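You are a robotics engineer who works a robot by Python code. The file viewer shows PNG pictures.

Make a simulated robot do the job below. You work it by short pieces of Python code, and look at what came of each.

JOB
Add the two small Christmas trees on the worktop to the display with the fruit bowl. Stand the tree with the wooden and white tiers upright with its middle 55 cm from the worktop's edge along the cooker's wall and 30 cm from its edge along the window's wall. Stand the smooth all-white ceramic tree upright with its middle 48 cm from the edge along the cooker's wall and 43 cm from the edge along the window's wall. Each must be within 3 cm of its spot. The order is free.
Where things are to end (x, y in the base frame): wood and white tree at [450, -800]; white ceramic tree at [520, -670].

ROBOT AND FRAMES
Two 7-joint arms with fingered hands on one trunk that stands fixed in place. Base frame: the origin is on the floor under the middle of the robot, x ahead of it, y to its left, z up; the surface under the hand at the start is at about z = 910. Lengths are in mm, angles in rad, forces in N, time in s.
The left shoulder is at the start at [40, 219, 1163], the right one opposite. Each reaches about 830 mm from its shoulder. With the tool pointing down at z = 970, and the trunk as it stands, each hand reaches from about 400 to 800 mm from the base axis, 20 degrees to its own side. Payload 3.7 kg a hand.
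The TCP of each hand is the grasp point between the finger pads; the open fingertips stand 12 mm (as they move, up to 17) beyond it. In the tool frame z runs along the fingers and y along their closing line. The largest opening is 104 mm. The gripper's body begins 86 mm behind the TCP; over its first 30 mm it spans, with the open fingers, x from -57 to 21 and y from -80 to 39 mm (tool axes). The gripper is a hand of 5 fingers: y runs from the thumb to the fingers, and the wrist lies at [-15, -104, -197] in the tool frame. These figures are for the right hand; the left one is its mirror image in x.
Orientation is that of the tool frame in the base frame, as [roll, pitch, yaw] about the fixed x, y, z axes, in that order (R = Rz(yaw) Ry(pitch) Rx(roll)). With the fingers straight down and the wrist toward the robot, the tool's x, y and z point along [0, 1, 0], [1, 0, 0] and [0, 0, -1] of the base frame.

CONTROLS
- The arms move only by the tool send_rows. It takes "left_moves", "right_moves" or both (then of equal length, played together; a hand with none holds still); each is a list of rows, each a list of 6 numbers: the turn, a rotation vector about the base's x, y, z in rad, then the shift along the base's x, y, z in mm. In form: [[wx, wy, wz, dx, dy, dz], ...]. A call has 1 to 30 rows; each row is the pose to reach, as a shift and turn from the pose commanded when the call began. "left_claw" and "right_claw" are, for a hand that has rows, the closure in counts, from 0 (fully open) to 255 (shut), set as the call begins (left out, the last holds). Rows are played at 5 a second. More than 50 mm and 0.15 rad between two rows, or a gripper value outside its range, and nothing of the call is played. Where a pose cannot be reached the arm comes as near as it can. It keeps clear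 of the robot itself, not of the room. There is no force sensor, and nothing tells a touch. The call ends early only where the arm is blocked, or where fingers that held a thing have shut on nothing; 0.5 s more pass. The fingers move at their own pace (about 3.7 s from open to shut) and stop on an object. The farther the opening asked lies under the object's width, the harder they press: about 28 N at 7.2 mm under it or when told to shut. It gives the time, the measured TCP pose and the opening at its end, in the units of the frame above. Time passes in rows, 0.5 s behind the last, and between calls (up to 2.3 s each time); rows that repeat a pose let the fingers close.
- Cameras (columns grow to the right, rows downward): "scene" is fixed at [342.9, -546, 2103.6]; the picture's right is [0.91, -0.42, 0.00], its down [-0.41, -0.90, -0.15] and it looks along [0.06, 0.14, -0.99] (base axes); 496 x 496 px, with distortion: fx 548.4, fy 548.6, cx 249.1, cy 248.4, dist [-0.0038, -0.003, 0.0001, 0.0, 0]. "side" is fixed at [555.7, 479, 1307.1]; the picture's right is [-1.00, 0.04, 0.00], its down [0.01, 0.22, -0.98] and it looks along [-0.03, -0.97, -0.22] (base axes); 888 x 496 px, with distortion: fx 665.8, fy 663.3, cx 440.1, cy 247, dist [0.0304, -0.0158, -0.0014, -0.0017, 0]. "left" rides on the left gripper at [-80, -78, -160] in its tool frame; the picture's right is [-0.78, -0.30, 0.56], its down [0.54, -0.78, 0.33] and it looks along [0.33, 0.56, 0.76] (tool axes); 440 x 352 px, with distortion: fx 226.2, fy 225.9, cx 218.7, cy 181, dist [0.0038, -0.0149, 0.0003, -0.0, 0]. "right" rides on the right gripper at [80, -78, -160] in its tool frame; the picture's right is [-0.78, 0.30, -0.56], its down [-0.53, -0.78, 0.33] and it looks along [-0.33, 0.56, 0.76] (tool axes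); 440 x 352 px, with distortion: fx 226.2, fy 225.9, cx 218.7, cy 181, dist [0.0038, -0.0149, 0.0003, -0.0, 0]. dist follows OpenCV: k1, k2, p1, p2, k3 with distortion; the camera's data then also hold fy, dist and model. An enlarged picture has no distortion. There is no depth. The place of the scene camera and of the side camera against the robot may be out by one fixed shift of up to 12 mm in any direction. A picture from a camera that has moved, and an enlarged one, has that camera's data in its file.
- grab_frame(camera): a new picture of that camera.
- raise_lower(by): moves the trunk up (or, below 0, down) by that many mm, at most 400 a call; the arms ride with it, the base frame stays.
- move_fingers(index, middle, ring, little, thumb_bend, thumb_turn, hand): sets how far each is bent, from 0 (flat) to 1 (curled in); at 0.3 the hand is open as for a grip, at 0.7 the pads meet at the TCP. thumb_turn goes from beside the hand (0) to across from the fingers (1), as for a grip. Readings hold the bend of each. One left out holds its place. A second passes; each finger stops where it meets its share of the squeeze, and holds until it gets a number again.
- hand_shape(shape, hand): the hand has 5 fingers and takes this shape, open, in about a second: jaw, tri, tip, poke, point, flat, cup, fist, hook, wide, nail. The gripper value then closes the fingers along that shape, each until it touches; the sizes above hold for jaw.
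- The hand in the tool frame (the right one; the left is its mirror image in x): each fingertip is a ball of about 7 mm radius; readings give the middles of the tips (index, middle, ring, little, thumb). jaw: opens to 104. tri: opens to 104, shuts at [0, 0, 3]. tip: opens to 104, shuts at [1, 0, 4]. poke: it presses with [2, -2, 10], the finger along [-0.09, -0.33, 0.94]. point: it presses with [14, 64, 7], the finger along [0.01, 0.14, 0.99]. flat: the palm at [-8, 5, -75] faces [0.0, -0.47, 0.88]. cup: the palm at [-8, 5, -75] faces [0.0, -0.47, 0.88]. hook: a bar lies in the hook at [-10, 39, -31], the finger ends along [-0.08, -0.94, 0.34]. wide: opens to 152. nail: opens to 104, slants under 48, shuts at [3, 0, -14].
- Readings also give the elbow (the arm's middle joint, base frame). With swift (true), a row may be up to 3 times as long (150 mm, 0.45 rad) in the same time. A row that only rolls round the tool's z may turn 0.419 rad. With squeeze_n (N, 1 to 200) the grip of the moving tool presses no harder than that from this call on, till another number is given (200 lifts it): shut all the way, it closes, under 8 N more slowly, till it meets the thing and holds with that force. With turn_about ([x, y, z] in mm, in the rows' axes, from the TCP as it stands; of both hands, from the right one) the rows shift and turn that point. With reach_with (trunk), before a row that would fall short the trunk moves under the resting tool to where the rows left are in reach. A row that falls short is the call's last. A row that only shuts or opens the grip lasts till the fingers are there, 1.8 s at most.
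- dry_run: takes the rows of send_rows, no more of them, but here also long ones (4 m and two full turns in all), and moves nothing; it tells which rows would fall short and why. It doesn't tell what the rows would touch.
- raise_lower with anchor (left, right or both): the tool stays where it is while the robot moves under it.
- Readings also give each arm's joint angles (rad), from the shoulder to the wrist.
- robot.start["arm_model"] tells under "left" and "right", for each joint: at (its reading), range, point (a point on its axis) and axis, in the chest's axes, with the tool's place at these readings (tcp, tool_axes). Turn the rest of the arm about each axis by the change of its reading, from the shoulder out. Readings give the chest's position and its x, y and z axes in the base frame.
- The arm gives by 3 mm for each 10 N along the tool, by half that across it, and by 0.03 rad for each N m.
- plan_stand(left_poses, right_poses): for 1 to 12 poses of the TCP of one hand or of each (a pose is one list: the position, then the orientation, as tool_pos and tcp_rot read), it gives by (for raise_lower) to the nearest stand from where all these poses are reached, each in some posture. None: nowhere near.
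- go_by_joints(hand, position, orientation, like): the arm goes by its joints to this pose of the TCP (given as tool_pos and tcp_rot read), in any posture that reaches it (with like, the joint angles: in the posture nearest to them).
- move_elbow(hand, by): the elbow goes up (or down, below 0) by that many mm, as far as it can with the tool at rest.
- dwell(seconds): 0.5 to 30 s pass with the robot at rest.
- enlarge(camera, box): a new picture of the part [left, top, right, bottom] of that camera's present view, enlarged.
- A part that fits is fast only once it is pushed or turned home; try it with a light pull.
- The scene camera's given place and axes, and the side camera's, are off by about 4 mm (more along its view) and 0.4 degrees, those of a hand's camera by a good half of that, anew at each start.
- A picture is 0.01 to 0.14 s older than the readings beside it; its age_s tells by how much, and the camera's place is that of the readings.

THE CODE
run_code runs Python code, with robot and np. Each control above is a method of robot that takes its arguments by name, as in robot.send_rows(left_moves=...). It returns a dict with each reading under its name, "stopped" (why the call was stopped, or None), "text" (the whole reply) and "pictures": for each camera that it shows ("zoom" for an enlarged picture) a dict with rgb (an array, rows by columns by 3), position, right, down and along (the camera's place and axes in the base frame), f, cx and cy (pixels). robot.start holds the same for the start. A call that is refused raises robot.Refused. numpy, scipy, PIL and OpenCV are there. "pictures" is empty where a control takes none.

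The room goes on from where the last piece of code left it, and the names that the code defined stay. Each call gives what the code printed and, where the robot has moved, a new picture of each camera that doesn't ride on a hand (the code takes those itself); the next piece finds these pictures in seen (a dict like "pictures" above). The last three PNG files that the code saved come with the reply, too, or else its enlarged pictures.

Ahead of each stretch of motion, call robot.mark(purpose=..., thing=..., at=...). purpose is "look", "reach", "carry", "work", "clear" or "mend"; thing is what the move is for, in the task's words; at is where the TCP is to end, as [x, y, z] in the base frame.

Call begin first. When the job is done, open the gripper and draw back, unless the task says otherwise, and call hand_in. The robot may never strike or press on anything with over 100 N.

Request:
begin()

```text
The code runs in /workdir/runs/start0.
time_s: 0.0
left_tool_pos: [420.4, -73.2, 1183.0]
left_tcp_rot: [-3.139, -0.002, 1.571]
left_finger_gap: 103.8
left_shape: jaw
left_bend: [0.3, 0.3, 0.3, 0.3, 0.3, 0.97]
left_fingertips: [[-5.8, 57.9, 3.3], [10.2, 59.2, 3.9], [28.1, 59.9, 0.4], [42.1, 56.6, -19.5], [0.1, -59.6, 2.4]]
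left_joint angles: [2.196, 0.115, -1.52, 1.642, 1.553, -1.62, 1.527]
left_elbow: [295.7, 234.9, 1349.4]
right_tool_pos: [325.1, -367.4, 1168.7]
right_tcp_rot: [-3.141, 0.0, 1.571]
right_finger_gap: 103.3
right_shape: jaw
right_bend: [0.3, 0.3, 0.3, 0.3, 0.3, 0.97]
right_fingertips: [[5.6, 57.9, 3.0], [-11.0, 58.3, 3.6], [-28.9, 59.2, 0.1], [-43.0, 57.1, -18.6], [-0.4, -58.5, 1.5]]
right_joint angles: [0.993, 1.478, -0.087, 2.19, 1.653, -1.834, 0.651]
right_elbow: [75.8, -533.1, 1161.8]
trunk travel left (down, up): [-400.0, 71.0]
chest position: [1.6, -1.8, 1163.2]
chest axes: [[1.0, -0.0004, -0.0012], [0.0004, 1.0, 0.0022], [0.0012, -0.0022, 1.0]]
at 0 s; pictures: scene, side
```

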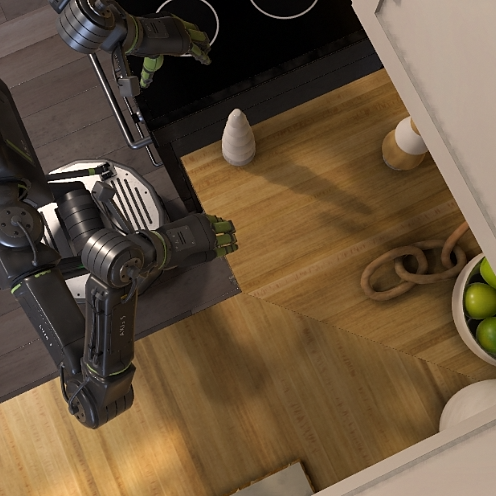

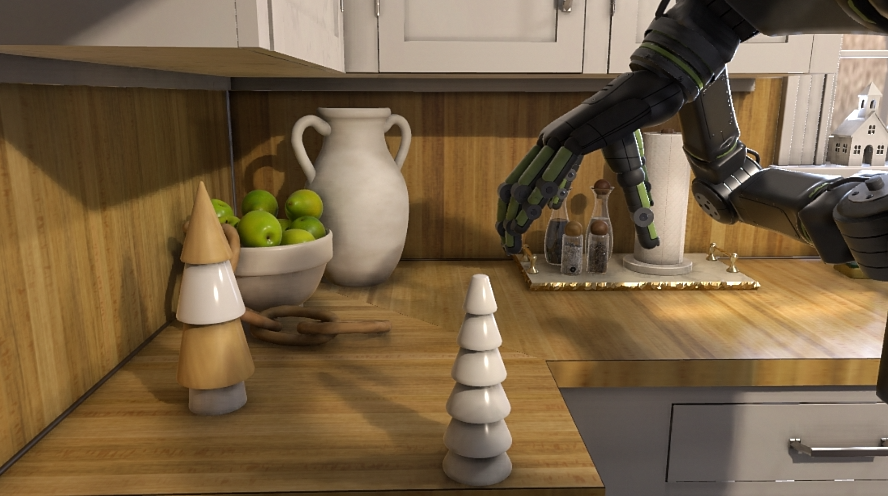

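```python
from PIL import Image
import cv2, json
print(robot.start.keys())
print(robot.start['arm_model'])
for k,p in robot.start['pictures'].items():
    print(k,{a:b for a,b in p.items() if a!='rgb'})
def save(p,name,scale=1):
    im=Image.fromarray(np.asarray(p['rgb']).astype(np.uint8))
    if scale!=1: im=im.resize((int(im.width*scale),int(im.height*scale)),Image.LANCZOS)
    im.save(name)
save(robot.start['pictures']['scene'],'scene0.png',2)
save(robot.start['pictures']['side'],'side0.png',2)
```

```text
dict_keys(['stopped', 'text', 'time_s', 'left_tool_pos', 'left_tcp_rot', 'left_finger_gap', 'left_shape', 'left_bend', 'left_fingertips', 'left_joint angles', 'left_elbow', 'right_tool_pos', 'right_tcp_rot', 'right_finger_gap', 'right_shape', 'right_bend', 'right_fingertips', 'right_joint angles', 'right_elbow', 'trunk travel left (down, up)', 'chest position', 'chest axes', 'pictures', 'arm_model'])
{'left': {'at': [2.19615, 0.11484, -1.52036, 1.64183, 1.55387, -1.61897, 1.52646], 'range': [[-1.15192, 2.96706], [-0.40143, 2.56563], [-2.56563, 2.56563], [0.03491, 2.51327], [-2.86234, 2.86234], [-2.00713, 2.00713], [-3.00197, 3.00197]], 'point': [[38.7, 153.1, 0.3], [38.7, 221.6, 0.2], [115.3, 232.7, 55.6], [295.2, 238.6, 187.0], [311.9, 146.0, 205.2], [313.1, -52.6, 218.8], [346.3, -52.8, 175.0]], 'axis': [[0.0, -1.0, 0.0022], [-0.5863, 0.0017, 0.8101], [-0.8048, -0.1159, -0.5822], [0.5902, -0.0518, -0.8056], [-0.0059, 0.9976, -0.0685], [-0.7971, -0.0461, -0.602], [-0.6028, 0.0029, 0.7979]], 'slides': [False, False, False, False, False, False, False], 'tcp': [417.8, -68.3, 21.8], 'tool_axes': [[0.0004, 1.0, -0.0033], [1.0, -0.0004, 0.0012], [0.0012, -0.0033, -1.0]]}, 'right': {'at': [0.99379, 1.47847, -0.08727, 2.19126, 1.65213, -1.83504, 0.65048], 'range': [[-1.15192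, 2.96706], [-0.40143, 2.56563], [-2.56563, 2.56563], [0.03491, 2.51327], [-2.86234, 2.86234], [-2.00713, 2.00713], [-3.00197, 3.00197]], 'point': [[38.7, -148.1, 1.0], [38.7, -216.6, 1.1], [46.0, -311.4, -3.5], [75.5, -532.3, 1.6], [126.6, -493.4, 72.7], [217.3, -376.6, 206.0], [250.5, -376.7, 162.1]], 'axis': [[0.0, -1.0, 0.0022], [-0.5445, -0.0018, -0.8388], [0.0773, -0.9958, -0.0481], [-0.7846, -0.0905, 0.6134], [0.4556, 0.5869, 0.6693], [0.483, -0.7946, 0.368], [0.6029, -0.0031, -0.7978]], 'slides': [False, False, False, False, False, False, False], 'tcp': [322.0, -362.3, 8.8], 'tool_axes': [[0.0003, 1.0, -0.0036], [1.0, -0.0003, 0.0013], [0.0013, -0.0036, -1.0]]}}
scene {'position': array([ 342.9, -546. , 2103.6]), 'right': array([ 0.9091, -0.4166,  0.    ]), 'down': array([-0.4117, -0.8984, -0.1529]), 'along': array([ 0.0637,  0.139 , -0.9882]), 'f': 548.4, 'cx': 249.1, 'cy': 248.4, 'fy': 548.6, 'dist': array([-0.0038, -0.003 ,  0.0001,  0.    ,  0.    ]), 'model': 'radial', 'age_s': 0.052}
right {'position': array([ 247.5, -285.9, 1328. ]), 'right': array([ 0.2962, -0.7759,  0.557 ]), 'down': array([-0.7759, -0.5355, -0.3333]), 'along': array([ 0.5569, -0.3335, -0.7607]), 'f': 226.2, 'cx': 218.7, 'cy': 181.0, 'fy': 225.9, 'dist': array([ 0.0038, -0.0149,  0.0003, -0.    ,  0.    ]), 'model': 'radial', 'age_s': 0.021}
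left {'position': array([ 342.5, -153.9, 1341.8]), 'right': array([-0.2976, -0.7748, -0.5577]), 'down': array([-0.7763,  0.5364, -0.3311]), 'along': array([ 0.5557,  0.3344, -0.7611]), 'f': 226.2, 'cx': 218.7, 'cy': 181.0, 'fy': 225.9, 'dist': array([ 0.0038, -0.0149,  0.0003, -0.    ,  0.    ]), 'model': 'radial', 'age_s': 0.028}
side {'position': array([ 555.7,  479. , 1307.1]), 'right': array([-0.9994,  0.0357,  0.    ]), 'down': array([ 0.0079,  0.2202, -0.9754]), 'along': array([-0.0348, -0.9748, -0.2203]), 'f': 665.8, 'cx': 440.1, 'cy': 247.0, 'fy': 663.3, 'dist': array([ 0.0304, -0.0158, -0.0014, -0.0017,  0.    ]), 'model': 'radial', 'age_s': 0.104}
at 0 s; pictures: scene0.png, side0.png
```

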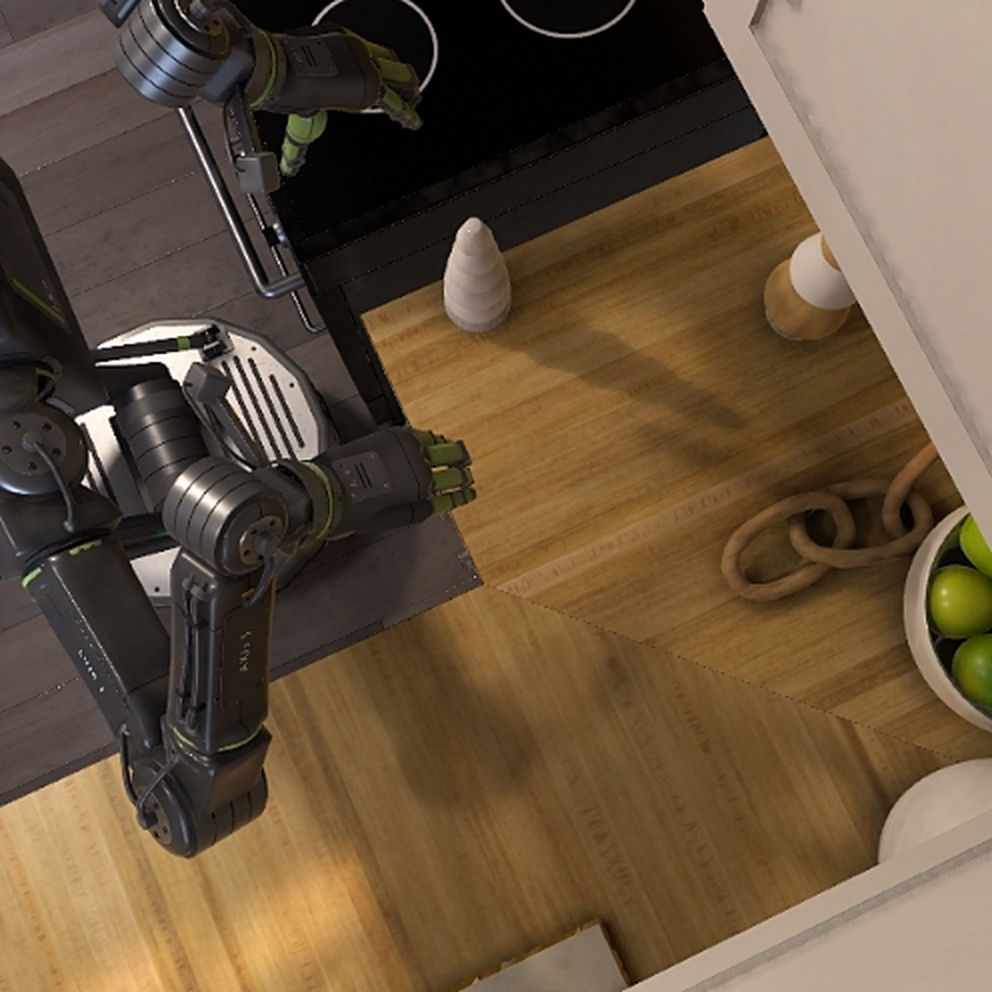

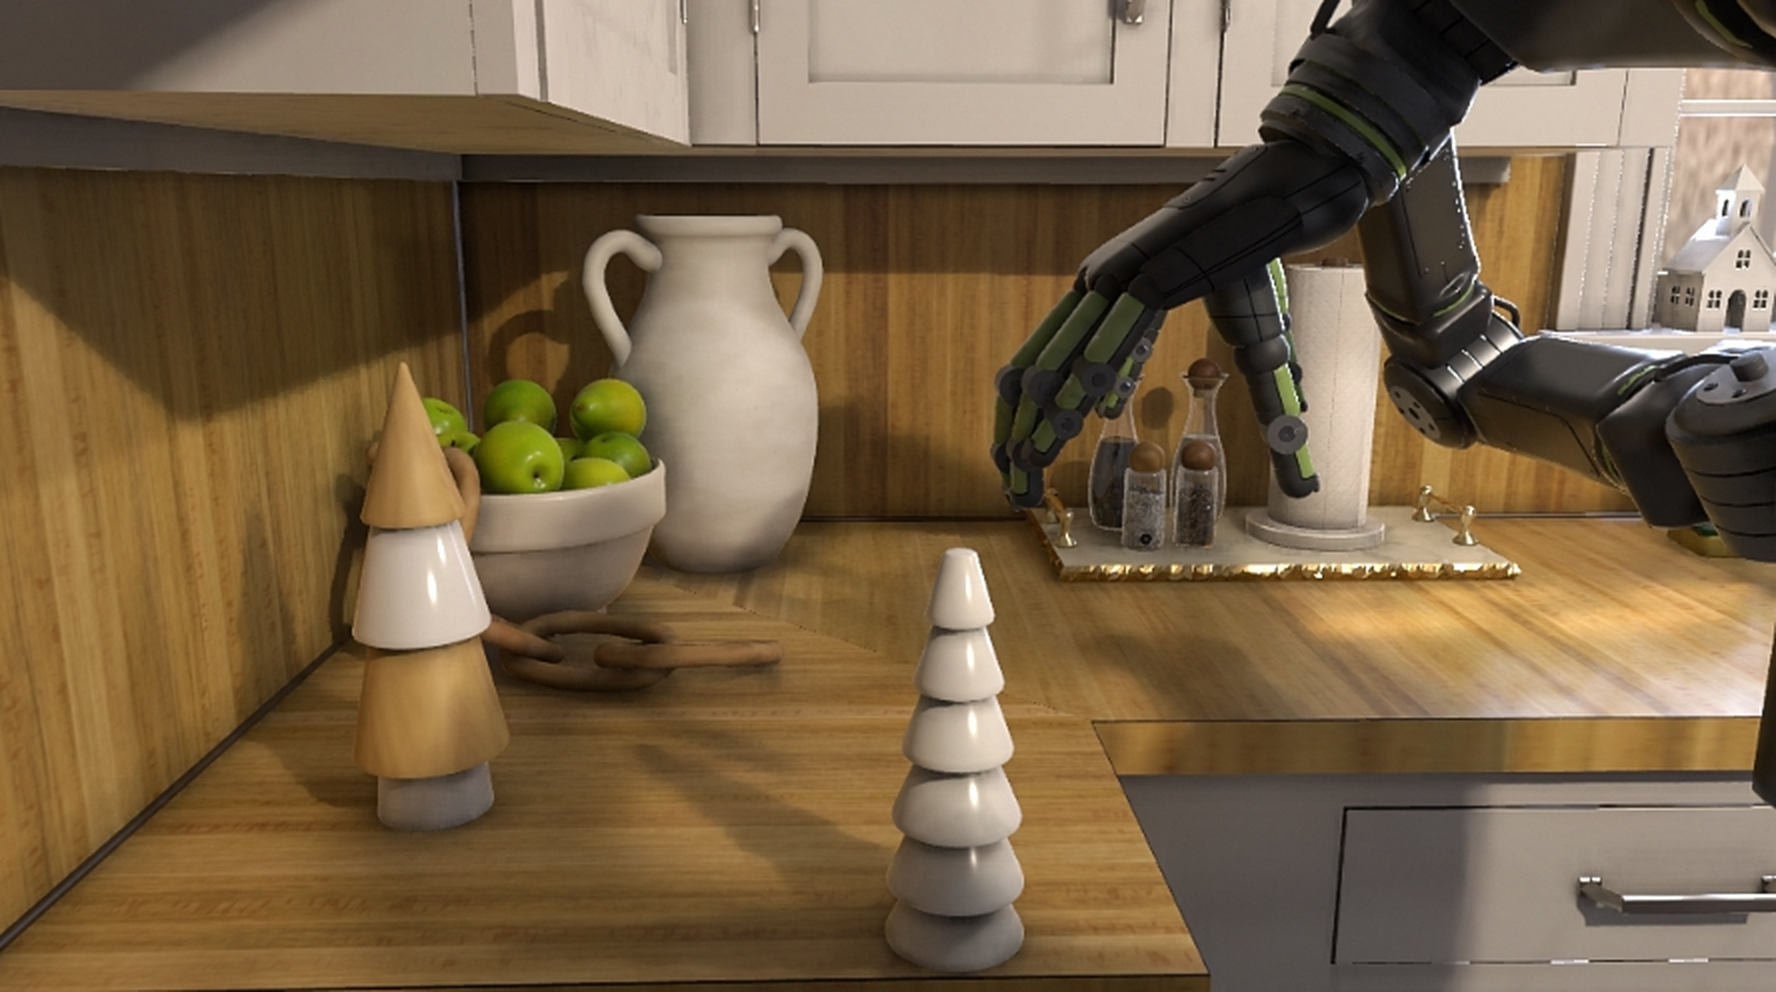

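```python
P0=robot.start['pictures']
def ray(p,u,v):
    fy=p.get('fy',p['f'])
    K=np.array([[p['f'],0,p['cx']],[0,fy,p['cy']],[0,0,1.]])
    d=np.array(p.get('dist',np.zeros(5)),float)
    xy=cv2.undistortPoints(np.array([[[u,v]]],float),K,d)[0,0]
    r=np.array(p['right'])*xy[0]+np.array(p['down'])*xy[1]+np.array(p['along'])
    return np.array(p['position'],float),r/np.linalg.norm(r)
def onz(p,u,v,z=910):
    o,r=ray(p,u,v); return o+r*(z-o[2])/r[2]
def proj(p,X):
    X=np.atleast_2d(np.array(X,float))-np.array(p['position'])
    c=np.stack([X@np.array(p['right']),X@np.array(p['down']),X@np.array(p['along'])],1)
    fy=p.get('fy',p['f'])
    K=np.array([[p['f'],0,p['cx']],[0,fy,p['cy']],[0,0,1.]])
    d=np.array(p.get('dist',np.zeros(5)),float)
    return cv2.projectPoints(c,np.zeros(3),np.zeros(3),K,d)[0][:,0]
def tri(*obs):
    A=np.zeros((3,3));b=np.zeros(3);rs=[]
    for p,u,v in obs:
        o,r=ray(p,u,v);M=np.eye(3)-np.outer(r,r);A+=M;b+=M@o;rs.append((o,M))
    X=np.linalg.solve(A,b)
    return X,[float(np.linalg.norm(M@(X-o))) for o,M in rs]
np.set_printoptions(precision=3,suppress=True)
zs1=robot.enlarge(camera='side',box=[360,260,600,496])['pictures']['zoom']
zs2=robot.enlarge(camera='side',box=[90,170,340,420])['pictures']['zoom']
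zc1=robot.enlarge(camera='scene',box=[190,90,290,190])['pictures']['zoom']
for z in (zs1,zs2,zc1): print({a:b for a,b in z.items() if a!='rgb'},z['rgb'].shape)
save(zs1,'a.png');save(zs2,'b.png');save(zc1,'c.png')
```

```text
{'position': array([ 555.7,  479. , 1307.1]), 'right': array([-0.999,  0.036,  0.   ]), 'down': array([ 0.008,  0.22 , -0.975]), 'along': array([-0.035, -0.975, -0.22 ]), 'f': 1404.2, 'cx': 359.7, 'cy': -27.7, 'age_s': 0.104} (498, 888, 3)
{'position': array([ 555.7,  479. , 1307.1]), 'right': array([-0.999,  0.036,  0.   ]), 'down': array([ 0.008,  0.22 , -0.975]), 'along': array([-0.035, -0.975, -0.22 ]), 'f': 1324.5, 'cx': 888.0, 'cy': 153.4, 'age_s': 0.104} (498, 888, 3)
{'position': array([ 342.9, -546. , 2103.6]), 'right': array([ 0.909, -0.417,  0.   ]), 'down': array([-0.412, -0.898, -0.153]), 'along': array([ 0.064,  0.139, -0.988]), 'f': 2719.4, 'cx': 293.0, 'cy': 785.4, 'age_s': 0.052} (496, 496, 3)
at 0 s; pictures: a.png, b.png, c.png
```

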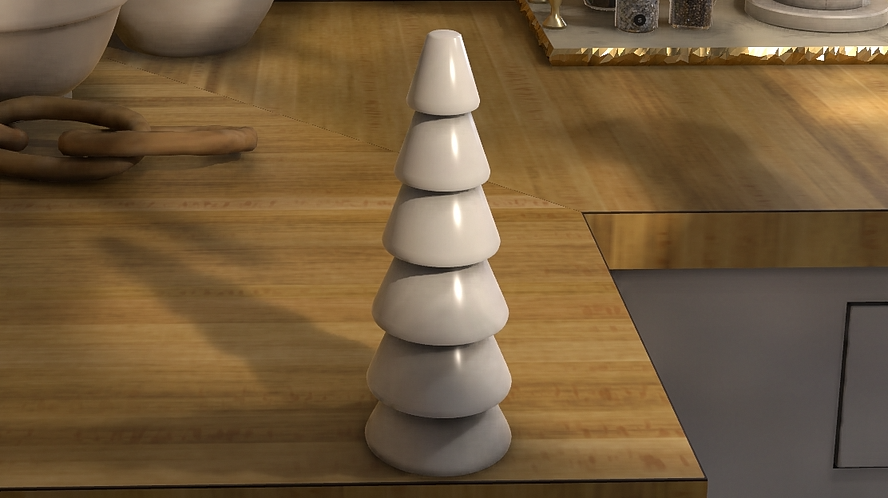

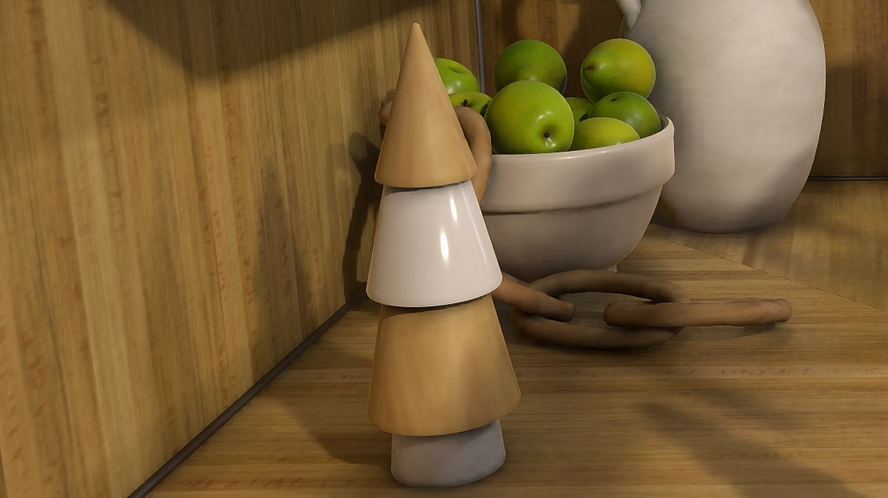

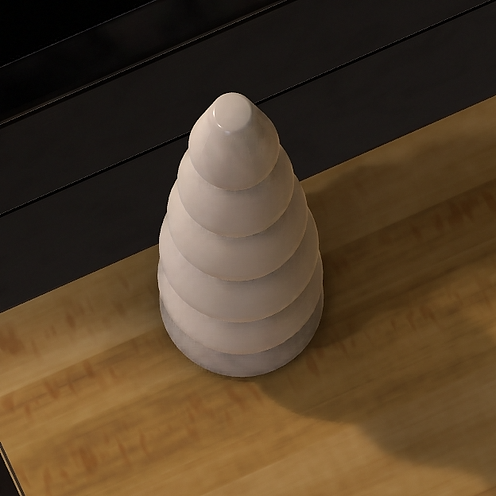

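```python
zc2=robot.enlarge(camera='scene',box=[350,90,450,190])['pictures']['zoom']
save(zc2,'a.png');save(P0['left'],'b.png',2);save(P0['right'],'c.png',2)
print('white top',tri((zs1,444,33),(zc1,232,108)))
print('inner corner',tri((zs1,583,212),(P0['scene'],241.5,292.5)))
print('outer corner',tri((zs1,707,478),(P0['scene'],180.5,157.5)))
print(onz(zs1,583,212),onz(P0['scene'],241.5,292.5),onz(zs1,707,478),onz(P0['scene'],180.5,157.5))
print('white base',onz(zs1,438,434,915),onz(zc1,242,295,915))
print('wood base',onz(zs2,448,463))
print('wall',onz(P0['side'],0,474),onz(P0['side'],170,322),onz(P0['side'],450,259),onz(P0['side'],780,257))
for X in ([450,-800,910],[520,-670,910]):
    print(proj(P0['scene'],X),proj(P0['side'],X))
```

```text
white top (array([ 492.326, -165.27 , 1131.504]), [0.1892246384949868, 0.1892246384951178])
inner corner (array([ 363.066, -459.734,  917.413]), [1.2067863765435296, 1.2067863765435178])
outer corner (array([ 365.163, -126.787,  916.606]), [0.16579796141331787, 0.16579796141324674])
[ 358.2   -477.333  910.   ] [ 364.381 -459.442  910.   ] [ 361.771 -137.011  910.   ] [ 365.447 -124.5    910.   ]
white base [ 491.972 -173.574  915.   ] [ 492.484 -163.886  915.   ]
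wood base [ 820.595 -349.384  910.   ]
wall [1002.233 -187.131  910.   ] [ 999.31  -680.836  910.   ] [  473.059 -1140.258   910.   ] [ -360.357 -1129.882   910.   ]
[[345.856 423.049]] [[469.933 298.972]]
[[348.452 351.685]] [[437.144 320.547]]
at 0 s; pictures: a.png, b.png, c.png
```

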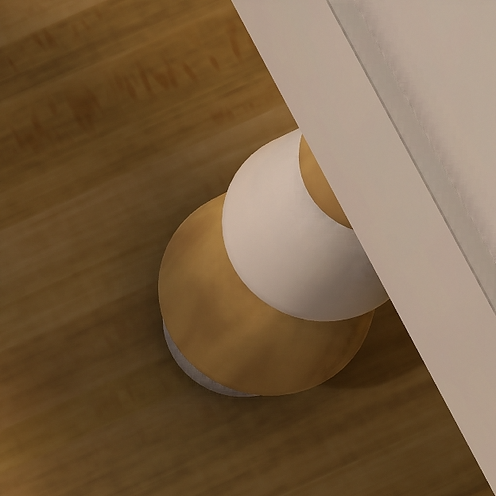

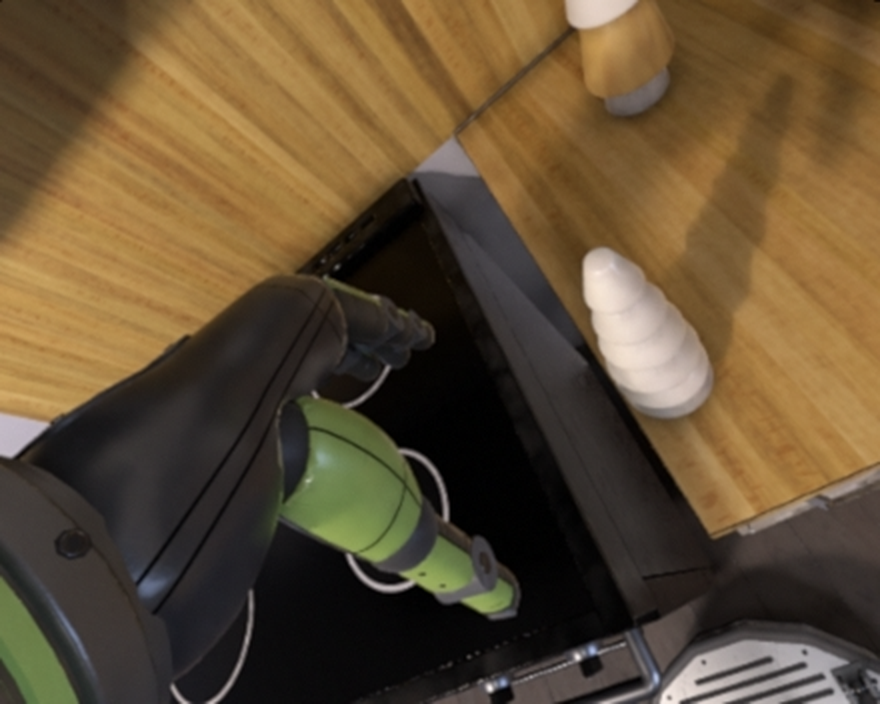

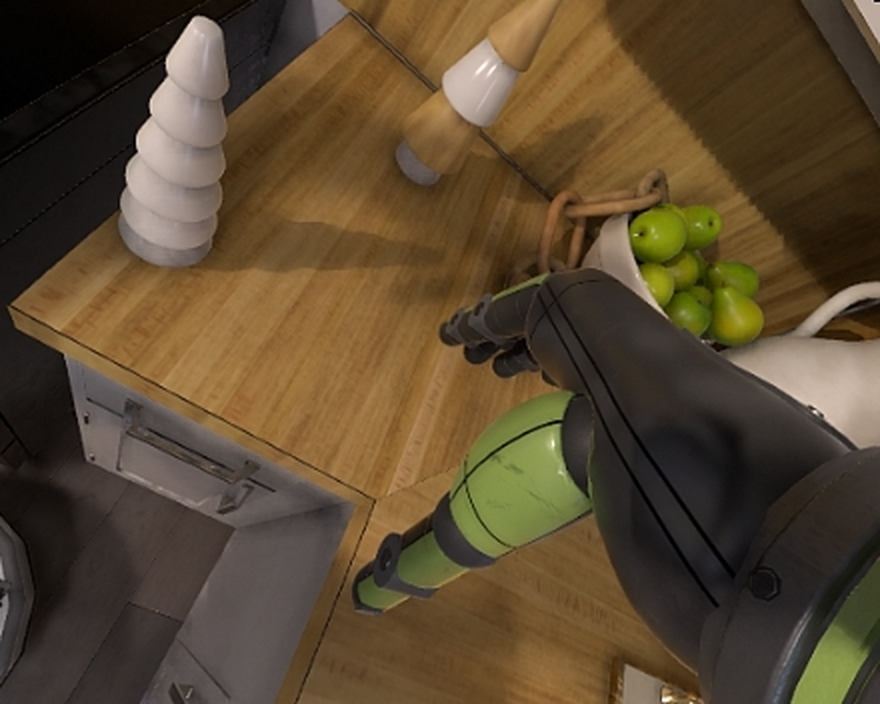

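```python
zr1=robot.enlarge(camera='right',box=[0,0,200,170])['pictures']['zoom']
zr2=robot.enlarge(camera='right',box=[160,0,300,112])['pictures']['zoom']
zl1=robot.enlarge(camera='left',box=[220,100,440,280])['pictures']['zoom']
save(zr1,'a.png',2);save(zr2,'b.png',2);save(zl1,'c.png',2)
print(zr1['rgb'].shape)
```

```text
(351, 440, 3)
at 0 s; pictures: a.png, b.png, c.png
```

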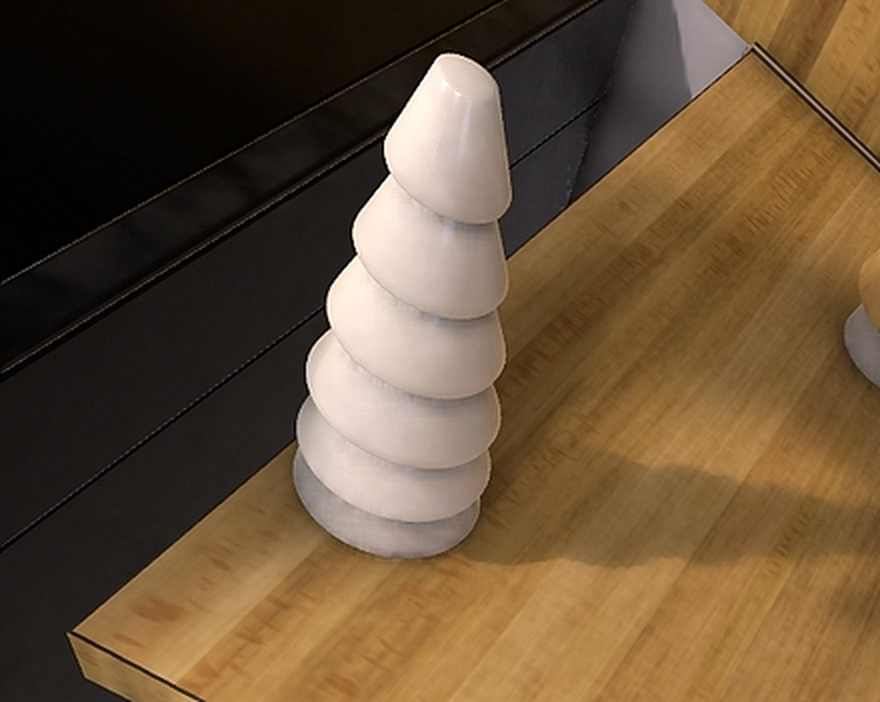

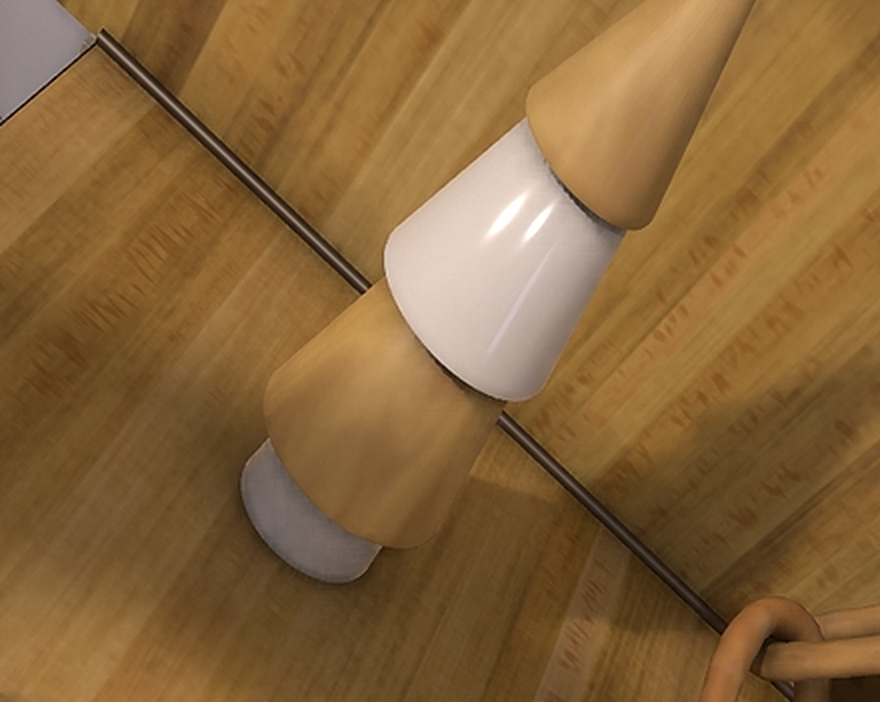

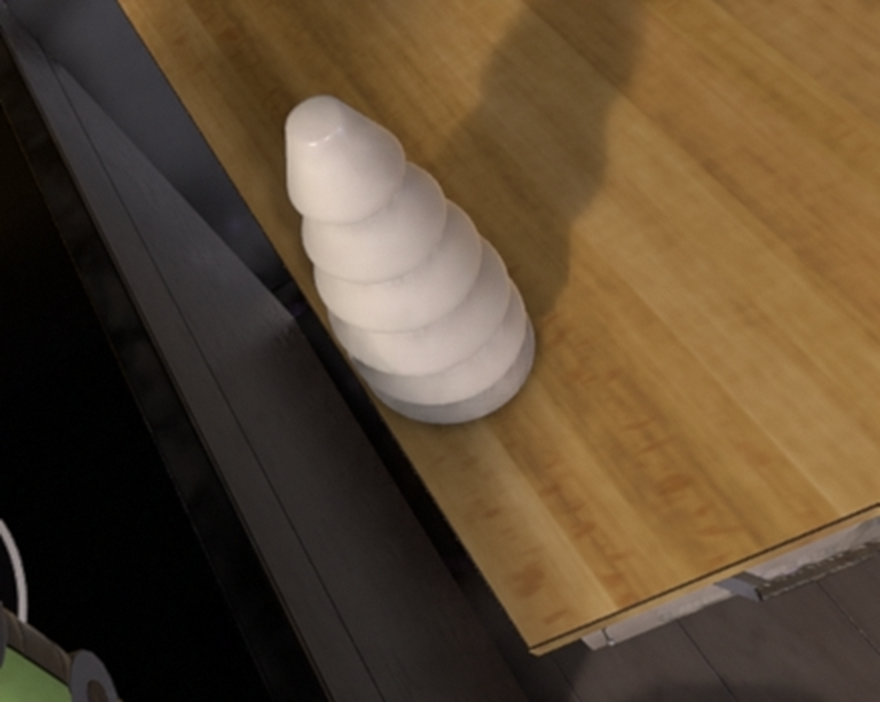

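```python
h=lambda u,v:(u/2-0.25,v/2-0.25)
print('white top',tri((zr1,*h(465,77)),(zl1,*h(316,120))))
print('outer corner',tri((zr1,*h(68,633)),(zl1,*h(531,650))), onz(zr1,*h(68,633)),onz(zl1,*h(531,650)))
print('inner',onz(P0['right'],*h(373,500)))
print('back corner',onz(zr1,*h(752,49)),onz(zr2,*h(97,42)),onz(P0['left'],*h(456,136)))
print('white top all',tri((zr1,*h(465,77)),(zl1,*h(316,120)),(zs1,444,33),(zc1,232,108)))
# wood tree rings: centres
print('wood white-tier ring', tri((zs2,434,287),(zc2,322,222),(zr2,*h(465,318))))
print('wood low-tier ring', tri((zs2,444,406),(zc2,267,290),(zr2,*h(352,462))))
print('wood low-tier ring fixed', tri((zs2,444,406),(zc2,267,290)))
print('wood white-tier ring fixed', tri((zs2,434,287),(zc2,322,222)))
def prof(p,c,pts):
    for (ul,vl,ur,vr) in pts:
        out=[]
        for u,v in ((ul,vl),(ur,vr)):
            o,r=ray(p,u,v); t=((np.array(c)-o[:2])@r[:2])/(r[:2]@r[:2]); out.append(o+t*r)
        print('  c',(out[0]+out[1])/2,'dia',np.linalg.norm(out[0][:2]-out[1][:2]).round(1))
print('white');prof(zs1,[492,-165],[(428,35,461,35),(408,101,480,101),(395,173,491,173),(383,243,500,243),(372,314,509,314),(367,380,512,380),(365,435,512,435),(414,114,473,114),(402,186,483,186),(393,260,488,260),(384,337,495,337),(378,404,499,404)])
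print('wood');prof(zs2,[819,-335],[(415,23,419,23),(374,178,477,172),(384,188,471,182),(366,292,502,282),(381,307,492,297),(367,415,521,397),(391,437,500,422),(391,470,506,457)])
```

```text
white top (array([ 493.402, -169.198, 1128.21 ]), [0.024350088815878853, 0.02435008881572375])
outer corner (array([ 369.118, -128.755,  916.256]), [0.03133292987710808, 0.03133292987708821]) [ 370.992 -126.386  910.   ] [ 369.483 -128.367  910.   ]
inner [ 371.049 -456.802  910.   ]
back corner [1003.2   -125.095  910.   ] [1002.086 -125.735  910.   ] [ 995.173 -129.868  910.   ]
white top all (array([ 492.01 , -168.11 , 1130.586]), [2.146443001595561, 0.9480011516811705, 0.2761104196272597, 2.9955892448103825])
wood white-tier ring (array([ 813.251, -326.32 , 1039.362]), [1.65646631378278, 2.3190510614331994, 3.115417706736912])
wood low-tier ring (array([ 812.821, -326.818,  958.606]), [1.82741261224479, 2.0357758780671786, 3.092945855651856])
wood low-tier ring fixed (array([ 813.045, -325.826,  961.079]), [0.3294976710449461, 0.3294976710451407])
wood white-tier ring fixed (array([ 813.293, -324.993, 1041.725]), [0.4975191251683506, 0.4975191251682033])
white
  c [ 492.302 -164.934 1130.633] dia 15.7
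  c [ 492.167 -164.552 1097.848] dia 34.6
  c [ 492.23  -164.178 1061.29 ] dia 46.6
  c [ 492.56  -163.771 1024.961] dia 57.5
  c [ 492.655 -163.262  987.317] dia 68.0
  c [ 492.743 -163.009  951.426] dia 72.8
  c [ 492.882 -162.924  920.834] dia 74.5
  c [ 492.296 -164.716 1091.233] dia 28.4
  c [ 492.347 -164.43  1054.477] dia 39.4
  c [ 492.867 -164.233 1015.766] dia 46.8
  c [ 492.897 -163.894  974.531] dia 55.4
  c [ 492.982 -163.645  937.766] dia 61.1
wood
  c [ 814.149 -336.536 1206.675] dia 2.3
  c [ 815.408 -335.009 1111.655] dia 60.8
  c [ 814.924 -335.481 1105.088] dia 51.6
  c [ 815.073 -334.19  1038.545] dia 81.9
  c [ 814.731 -334.971 1028.219] dia 67.2
  c [ 814.347 -333.704  957.676] dia 95.0
  c [ 815.363 -334.752  940.749] dia 67.7
  c [ 815.075 -334.67   916.747] dia 71.7
at 0 s; pictures: none, as the robot has not moved
```

```python
from scipy.spatial.transform import Rotation as Rot, Slerp
S=P0['scene'];D=P0['side']
def plane_hit(p,a,b,q,uv):
    o,r1=ray(p,*a);_,r2=ray(p,*b);n=np.cross(r1,r2);o2,r=ray(q,*uv);return o2+r*((o-o2)@n)/(r@n)
print('cab1',plane_hit(S,(352,5),(496,280),D,(270,51)),plane_hit(S,(352,5),(496,280),D,(344,72)))
print('cab2',plane_hit(S,(312,495),(496,406),D,(450,73)))
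print('chain',[onz(S,*a,925) for a in [(361,283),(380,300),(400,247),(440,240)]])
print('tray',onz(S,300,461,925),onz(S,230,495,925))
print('bowl',onz(S,452,300,1040),'vase',onz(S,440,425,1050))
def Rside(a_deg,pitch=0):
    a=np.radians(a_deg)
    z=np.array([np.cos(a),np.sin(a),0]);x=np.array([0,0,1.]);y=np.cross(z,x)
    R=np.stack([x,y,z],1)
    return Rot.from_matrix(R)*Rot.from_rotvec([0,-np.radians(pitch),0])
st=robot.start
cmd_p=np.array(st['right_tool_pos'],float);cmd_R=Rot.from_euler('xyz',st['right_tcp_rot'])
def rows_of(poses):
    return [list(map(float,np.r_[(R*cmd_R.inv()).as_rotvec(),np.array(p)-cmd_p])) for p,R in poses]
for a in (10,20,30,40):
    Rg=Rside(a);g=np.array([814,-329,1085.])
    pre=g-Rg.apply([0,0,100])
    r=robot.dry_run(right_moves=rows_of([(pre,Rg),(g,Rg)]))
    print(a,np.degrees((Rg*cmd_R.inv()).magnitude()),r)
```

```text
cab1 [ 686.136 -152.821 1346.888] [ 682.32  -752.807 1349.76 ]
cab2 [ 492.993 -770.063 1349.214]
chain [array([ 606.606, -549.175,  925.   ]), array([ 627.409, -598.877,  925.   ]), array([ 718.72 , -514.224,  925.   ]), array([ 805.125, -536.818,  925.   ])]
tray [ 329.953 -825.092  925.   ] [ 172.082 -825.462  925.   ]
bowl [ 726.415 -651.839 1040.   ] vase [ 594.568 -846.212 1050.   ]
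10 114.42917228520801 {'stopped': None, 'text': 'every row is in reach\nright fingertips at the last pose, as now bent (base frame): [[826.0, -384.0, 1093.0], [827.0, -385.0, 1076.0], [823.0, -385.0, 1059.0], [804.0, -387.0, 1044.0], [804.0, -269.0, 1087.0]]', 'every row is in reach': '', 'right fingertips at the last pose, as now bent (base frame)': [[826.0, -384.0, 1093.0], [827.0, -385.0, 1076.0], [823.0, -385.0, 1059.0], [804.0, -387.0, 1044.0], [804.0, -269.0, 1087.0]], 'pictures': {}}
20 109.23018555092689 {'stopped': None, 'text': 'every row is in reach\nright fingertips at the last pose, as now bent (base frame): [[835.0, -381.0, 1093.0], [837.0, -381.0, 1076.0], [833.0, -383.0, 1059.0], [814.0, -387.0, 1044.0], [794.0, -271.0, 1087.0]]', 'every row is in reach': '', 'right fingertips at the last pose, as now bent (base frame)': [[835.0, -381.0, 1093.0], [837.0, -381.0, 1076.0], [833.0, -383.0, 1059.0], [814.0, -387.0, 1044.0], [794.0, -271.0, 1087.0]], 'pictures': {}}
30 104.49792245451609 {'stopped': None, 'text': 'every row is in reach\nright fingertips at the last pose, as now bent (base frame): [[844.0, -376.0, 1093.0], [846.0, -376.0, 1076.0], [842.0, -378.0, 1059.0], [825.0, -386.0, 1044.0], [785.0, -275.0, 1087.0]]', 'every row is in reach': '', 'right fingertips at the last pose, as now bent (base frame)': [[844.0, -376.0, 1093.0], [846.0, -376.0, 1076.0], [842.0, -378.0, 1059.0], [825.0, -386.0, 1044.0], [785.0, -275.0, 1087.0]], 'pictures': {}}
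40 100.306352996582 {'stopped': None, 'text': 'every row is in reach\nright fingertips at the last pose, as now bent (base frame): [[852.0, -370.0, 1093.0], [854.0, -370.0, 1076.0], [851.0, -373.0, 1059.0], [835.0, -383.0, 1044.0], [776.0, -281.0, 1087.0]]', 'every row is in reach': '', 'right fingertips at the last pose, as now bent (base frame)': [[852.0, -370.0, 1093.0], [854.0, -370.0, 1076.0], [851.0, -373.0, 1059.0], [835.0, -383.0, 1044.0], [776.0, -281.0, 1087.0]], 'pictures': {}}
at 0 s; pictures: scene, side
```

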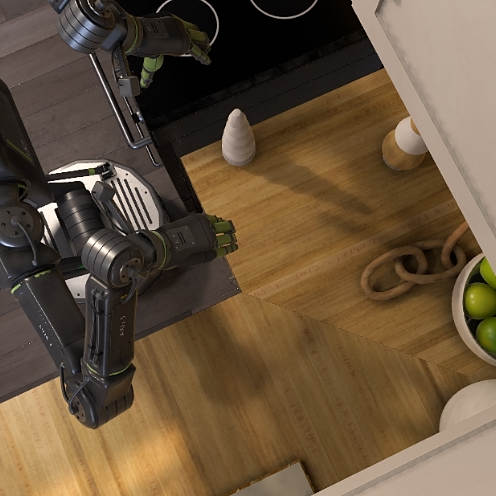

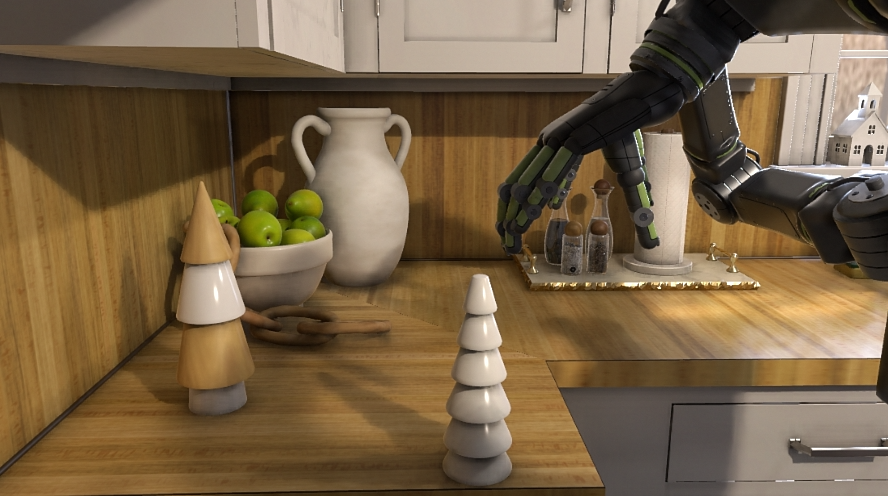

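```python
from scipy.interpolate import CubicSpline, PchipInterpolator
M=robot.start['arm_model']['right']
def fk(q,chest=np.array(st['chest position']),CA=np.array(st['chest axes']).T):
    R=np.eye(3);t=np.zeros(3);pts=[];axs=[]
    for i in range(7):
        p=np.array(M['point'][i]);a=np.array(M['axis'][i]);a=a/np.linalg.norm(a)
        pts.append(chest+CA@(R@p+t));axs.append(CA@R@a)
        Ri=Rot.from_rotvec(a*(q[i]-M['at'][i])).as_matrix()
        t=R@(p-Ri@p)+t;R=R@Ri
    return chest+CA@(R@np.array(M['tcp'])+t),Rot.from_matrix(CA@R@np.array(M['tool_axes']).T),np.array(pts),np.array(axs)
def ik(q,p,R):
    q=np.array(q,float)
    for _ in range(60):
        P,Rr,pts,axs=fk(q)
        e=np.r_[(p-P)/300,(R*Rr.inv()).as_rotvec()]
        if np.linalg.norm(e)<1e-4:break
        J=np.r_[np.cross(axs,P-pts).T/300,axs.T]
        q+=J.T@np.linalg.solve(J@J.T+1e-4*np.eye(6),e)
    return q
def ease(n,ramp=0.3,end=True,start=True):
    t=(np.arange(2000)+.5)/2000
    v=np.ones_like(t)
    if start: v=np.minimum(v,np.sin(np.clip(t/ramp,0,1)*np.pi/2))
    if end: v=np.minimum(v,np.sin(np.clip((1-t)/ramp,0,1)*np.pi/2))
    s=np.r_[0,np.cumsum(v)];s/=s[-1]
    return np.interp(np.arange(1,n+1)/n,np.linspace(0,1,2001),s)
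def path(wps,vmax=40,wmax=0.13,ramp=0.3,nmin=2):
    P=np.array([w[0] for w in wps],float);R0=wps[0][1]
    V=np.array([(w[1]*R0.inv()).as_rotvec() for w in wps])
    d=np.maximum(np.linalg.norm(np.diff(P,axis=0),axis=1)/vmax,np.linalg.norm(np.diff(V,axis=0),axis=1)/wmax)
    u=np.r_[0,np.cumsum(d)]
    fp=PchipInterpolator(u,P);fv=PchipInterpolator(u,V)
    uu=np.linspace(0,u[-1],1000)
    dd=np.maximum(np.linalg.norm(np.diff(fp(uu),axis=0),axis=1)/vmax,np.linalg.norm(np.diff(fv(uu),axis=0),axis=1)/wmax)
    L=np.r_[0,np.cumsum(dd)]
    n=nmin
    while np.diff(np.r_[0,ease(n,ramp)]).max()*L[-1]>1:n+=1
    us=np.interp(ease(n,ramp)*L[-1],L,uu)
    return [(fp(x),Rot.from_rotvec(fv(x))*R0) for x in us]
def sim(q,poses,every=3):
    for i,(p,R) in enumerate(poses):
        q=ik(q,p,R);_,_,pts,_=fk(q)
        if i%every==0 or i==len(poses)-1:print(i,p.round(),q.round(2),'el',pts[3].round(),'wr',pts[5].round())
    return q
print(fk(M['at'])[0],fk(M['at'])[2][3])
Rg=Rside(25);g=np.array([814,-329,1085.]);pre=g-Rg.apply([0,0,85])
p1=path([(cmd_p,cmd_R),(pre,Rg)])
q=sim(st['right_joint angles'],p1)
q=sim(q,path([(pre,Rg),(g,Rg)]))
Rp=Rside(-20)
q=sim(q,path([(g,Rg),(g+[-15,-5,50],Rg),([580,-500,1135],Rside(8)),([450,-800,1120],Rp),([450,-800,1085],Rp)]))
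print(robot.dry_run(right_moves=rows_of(p1))['text'])
```

```text
[ 323.466 -364.248 1170.817] [  76.889 -534.134 1163.538]
0 [ 329. -367. 1168.] [ 0.87  1.57 -0.04  2.18  1.68 -1.71  0.63] el [  53. -536. 1179.] wr [ 223. -384. 1364.]
3 [ 380. -367. 1157.] [ 0.85  1.71 -0.26  2.14  1.65 -1.32  0.74] el [  23. -533. 1204.] wr [ 251. -403. 1336.]
6 [ 462. -367. 1141.] [ 0.82  1.64 -0.43  2.07  1.44 -0.97  1.03] el [  43. -535. 1186.] wr [ 296. -421. 1281.]
9 [ 545. -366. 1124.] [ 0.75  1.44 -0.51  1.97  1.04 -0.76  1.46] el [  88. -532. 1138.] wr [ 348. -421. 1216.]
12 [ 628. -366. 1107.] [ 0.69  1.11 -0.47  1.79  0.55 -0.67  1.87] el [ 149. -498. 1060.] wr [ 411. -402. 1149.]
15 [ 705. -365. 1092.] [ 0.69  0.71 -0.34  1.51  0.12 -0.59  2.1 ] el [ 211. -419.  987.] wr [ 481. -370. 1092.]
18 [ 737. -365. 1085.] [ 0.73  0.52 -0.25  1.35 -0.08 -0.51  2.19] el [ 239. -372.  969.] wr [ 514. -354. 1070.]
0 [ 759. -355. 1085.] [ 0.79  0.46 -0.26  1.24 -0.12 -0.47  2.19] el [ 258. -355.  977.] wr [ 536. -343. 1070.]
2 [ 814. -329. 1085.] [ 0.98  0.3  -0.25  0.89 -0.28 -0.33  2.21] el [ 304. -309. 1011.] wr [ 591. -318. 1070.]
0 [ 813. -329. 1089.] [ 0.98  0.31 -0.26  0.91 -0.26 -0.35  2.2 ] el [ 304. -310. 1012.] wr [ 590. -318. 1074.]
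3 [ 788. -339. 1135.] [ 0.97  0.41 -0.31  1.12 -0.09 -0.52  2.14] el [ 292. -340. 1013.] wr [ 565. -327. 1120.]
6 [ 697. -396. 1135.] [ 0.69  0.6  -0.18  1.57 -0.07 -0.74  2.19] el [ 224. -394.  973.] wr [ 476. -362. 1120.]
9 [ 607. -469. 1135.] [ 0.41  0.76  0.04  1.84 -0.05 -0.86  2.27] el [ 149. -437.  960.] wr [ 393. -405. 1120.]
12 [ 542. -565. 1135.] [ 0.16  0.85  0.31  1.88 -0.03 -0.86  2.3 ] el [  92. -461.  965.] wr [ 342. -467. 1120.]
15 [ 496. -671. 1133.] [ 0.06  0.89  0.51  1.73 -0.02 -0.78  2.29] el [  69. -472.  974.] wr [ 316. -540. 1118.]
18 [ 459. -772. 1127.] [ 0.08  0.94  0.59  1.48 -0.07 -0.67  2.3 ] el [  71. -482.  988.] wr [ 302. -614. 1112.]
21 [ 450. -800. 1089.] [ 0.11  0.89  0.6   1.37 -0.17 -0.56  2.33] el [  77. -471.  975.] wr [ 300. -634. 1074.]
22 [ 450. -800. 1085.] [ 0.11  0.88  0.61  1.36 -0.18 -0.55  2.33] el [  78. -470.  973.] wr [ 300. -634. 1070.]
every row is in reach
right fingertips at the last pose, as now bent (base frame): [[763.0, -415.0, 1093.0], [764.0, -415.0, 1076.0], [761.0, -417.0, 1059.0], [743.0, -423.0, 1044.0], [713.0, -309.0, 1087.0]]
at 0 s; pictures: scene, side
```

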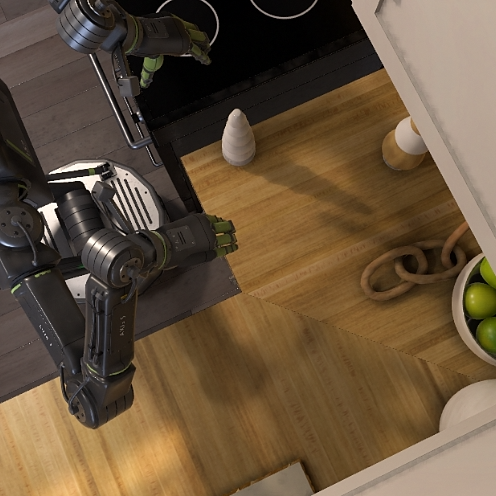

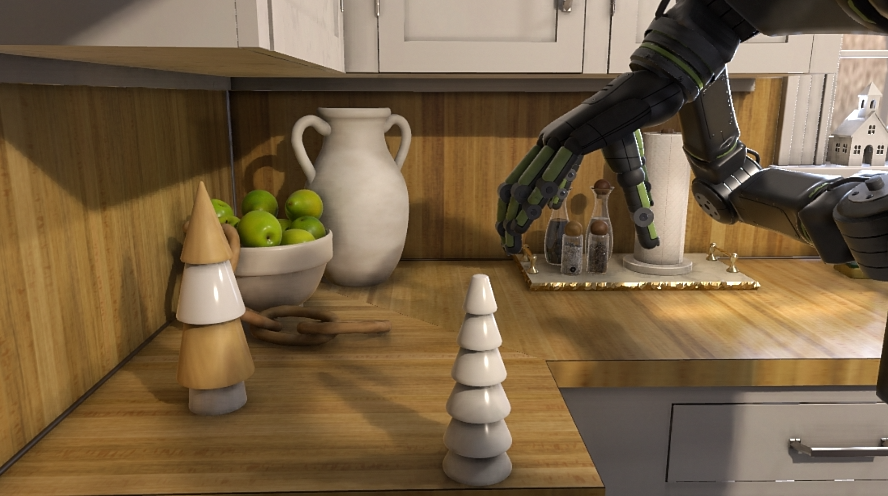

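```python
def go(poses,**kw):
    global cmd_p,cmd_R,last
    r=robot.send_rows(right_moves=rows_of(poses),**kw)
    last=r
    if r['stopped'] is None: cmd_p,cmd_R=np.array(poses[-1][0],float),poses[-1][1]
    print('stopped',r['stopped'])
    print('\n'.join(l for l in r['text'].split('\n') if not l.startswith('left')))
    return r
def hdir(a): return np.array([np.cos(np.radians(a)),np.sin(np.radians(a)),0])
Rg=Rside(25,10);g=np.array([814,-329,1085.]);pre=g-85*hdir(25)+[0,0,8]
p1=path([(cmd_p,cmd_R),(pre,Rg)],wmax=0.14)
q=sim(st['right_joint angles'],p1,6)
d=robot.dry_run(right_moves=rows_of(p1))['text'];print(d)
if d.startswith('every row'):
    robot.mark(purpose='reach',thing='wood and white tree',at=g.tolist())
    go(p1)
    hp=robot.grab_frame(camera='right')['pictures']['right'];save(hp,'a.png',2)
```

```text
0 [ 330. -367. 1168.] [ 0.88  1.55 -0.04  2.18  1.67 -1.73  0.64] el [  58. -536. 1175.] wr [ 224. -384. 1364.]
6 [ 498. -366. 1137.] [ 0.76  1.43 -0.32  2.01  1.24 -1.1   1.16] el [  88. -532. 1141.] wr [ 324. -413. 1269.]
12 [ 692. -365. 1101.] [ 0.77  0.76 -0.35  1.58  0.34 -0.82  1.84] el [ 216. -432. 1008.] wr [ 472. -373. 1139.]
15 [ 737. -365. 1093.] [ 0.81  0.57 -0.3   1.38  0.11 -0.72  1.99] el [ 249. -384.  991.] wr [ 514. -354. 1112.]
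every row is in reach
right fingertips at the last pose, as now bent (base frame): [[764.0, -414.0, 1100.0], [762.0, -416.0, 1083.0], [756.0, -419.0, 1067.0], [736.0, -426.0, 1056.0], [713.0, -309.0, 1095.0]]
stopped None
time_s: 4.3
right_tool_pos: [735.7, -363.9, 1094.3]
right_tcp_rot: [-3.112, -1.394, 0.406]
right_finger_gap: 103.4
right_shape: jaw
right_bend: [0.3, 0.3, 0.3, 0.3, 0.3, 0.97]
right_fingertips: [[5.6, 57.9, 3.0], [-11.0, 58.3, 3.6], [-28.9, 59.2, 0.1], [-43.0, 57.1, -18.6], [-0.4, -58.5, 1.5]]
right_joint angles: [0.806, 0.562, -0.284, 1.41, 0.106, -0.75, 1.976]
right_elbow: [248.0, -386.1, 989.4]
right joints allow a turn about the tool's z of: [2.094, -1.92]
trunk travel left (down, up): [-400.0, 71.0]
chest position: [3.5, -2.3, 1163.3]
chest axes: [[1.0, 0.0, -0.0025], [0.0, 1.0, 0.0016], [0.0025, -0.0016, 1.0]]
at 4 s; pictures: scene, side, a.png
```

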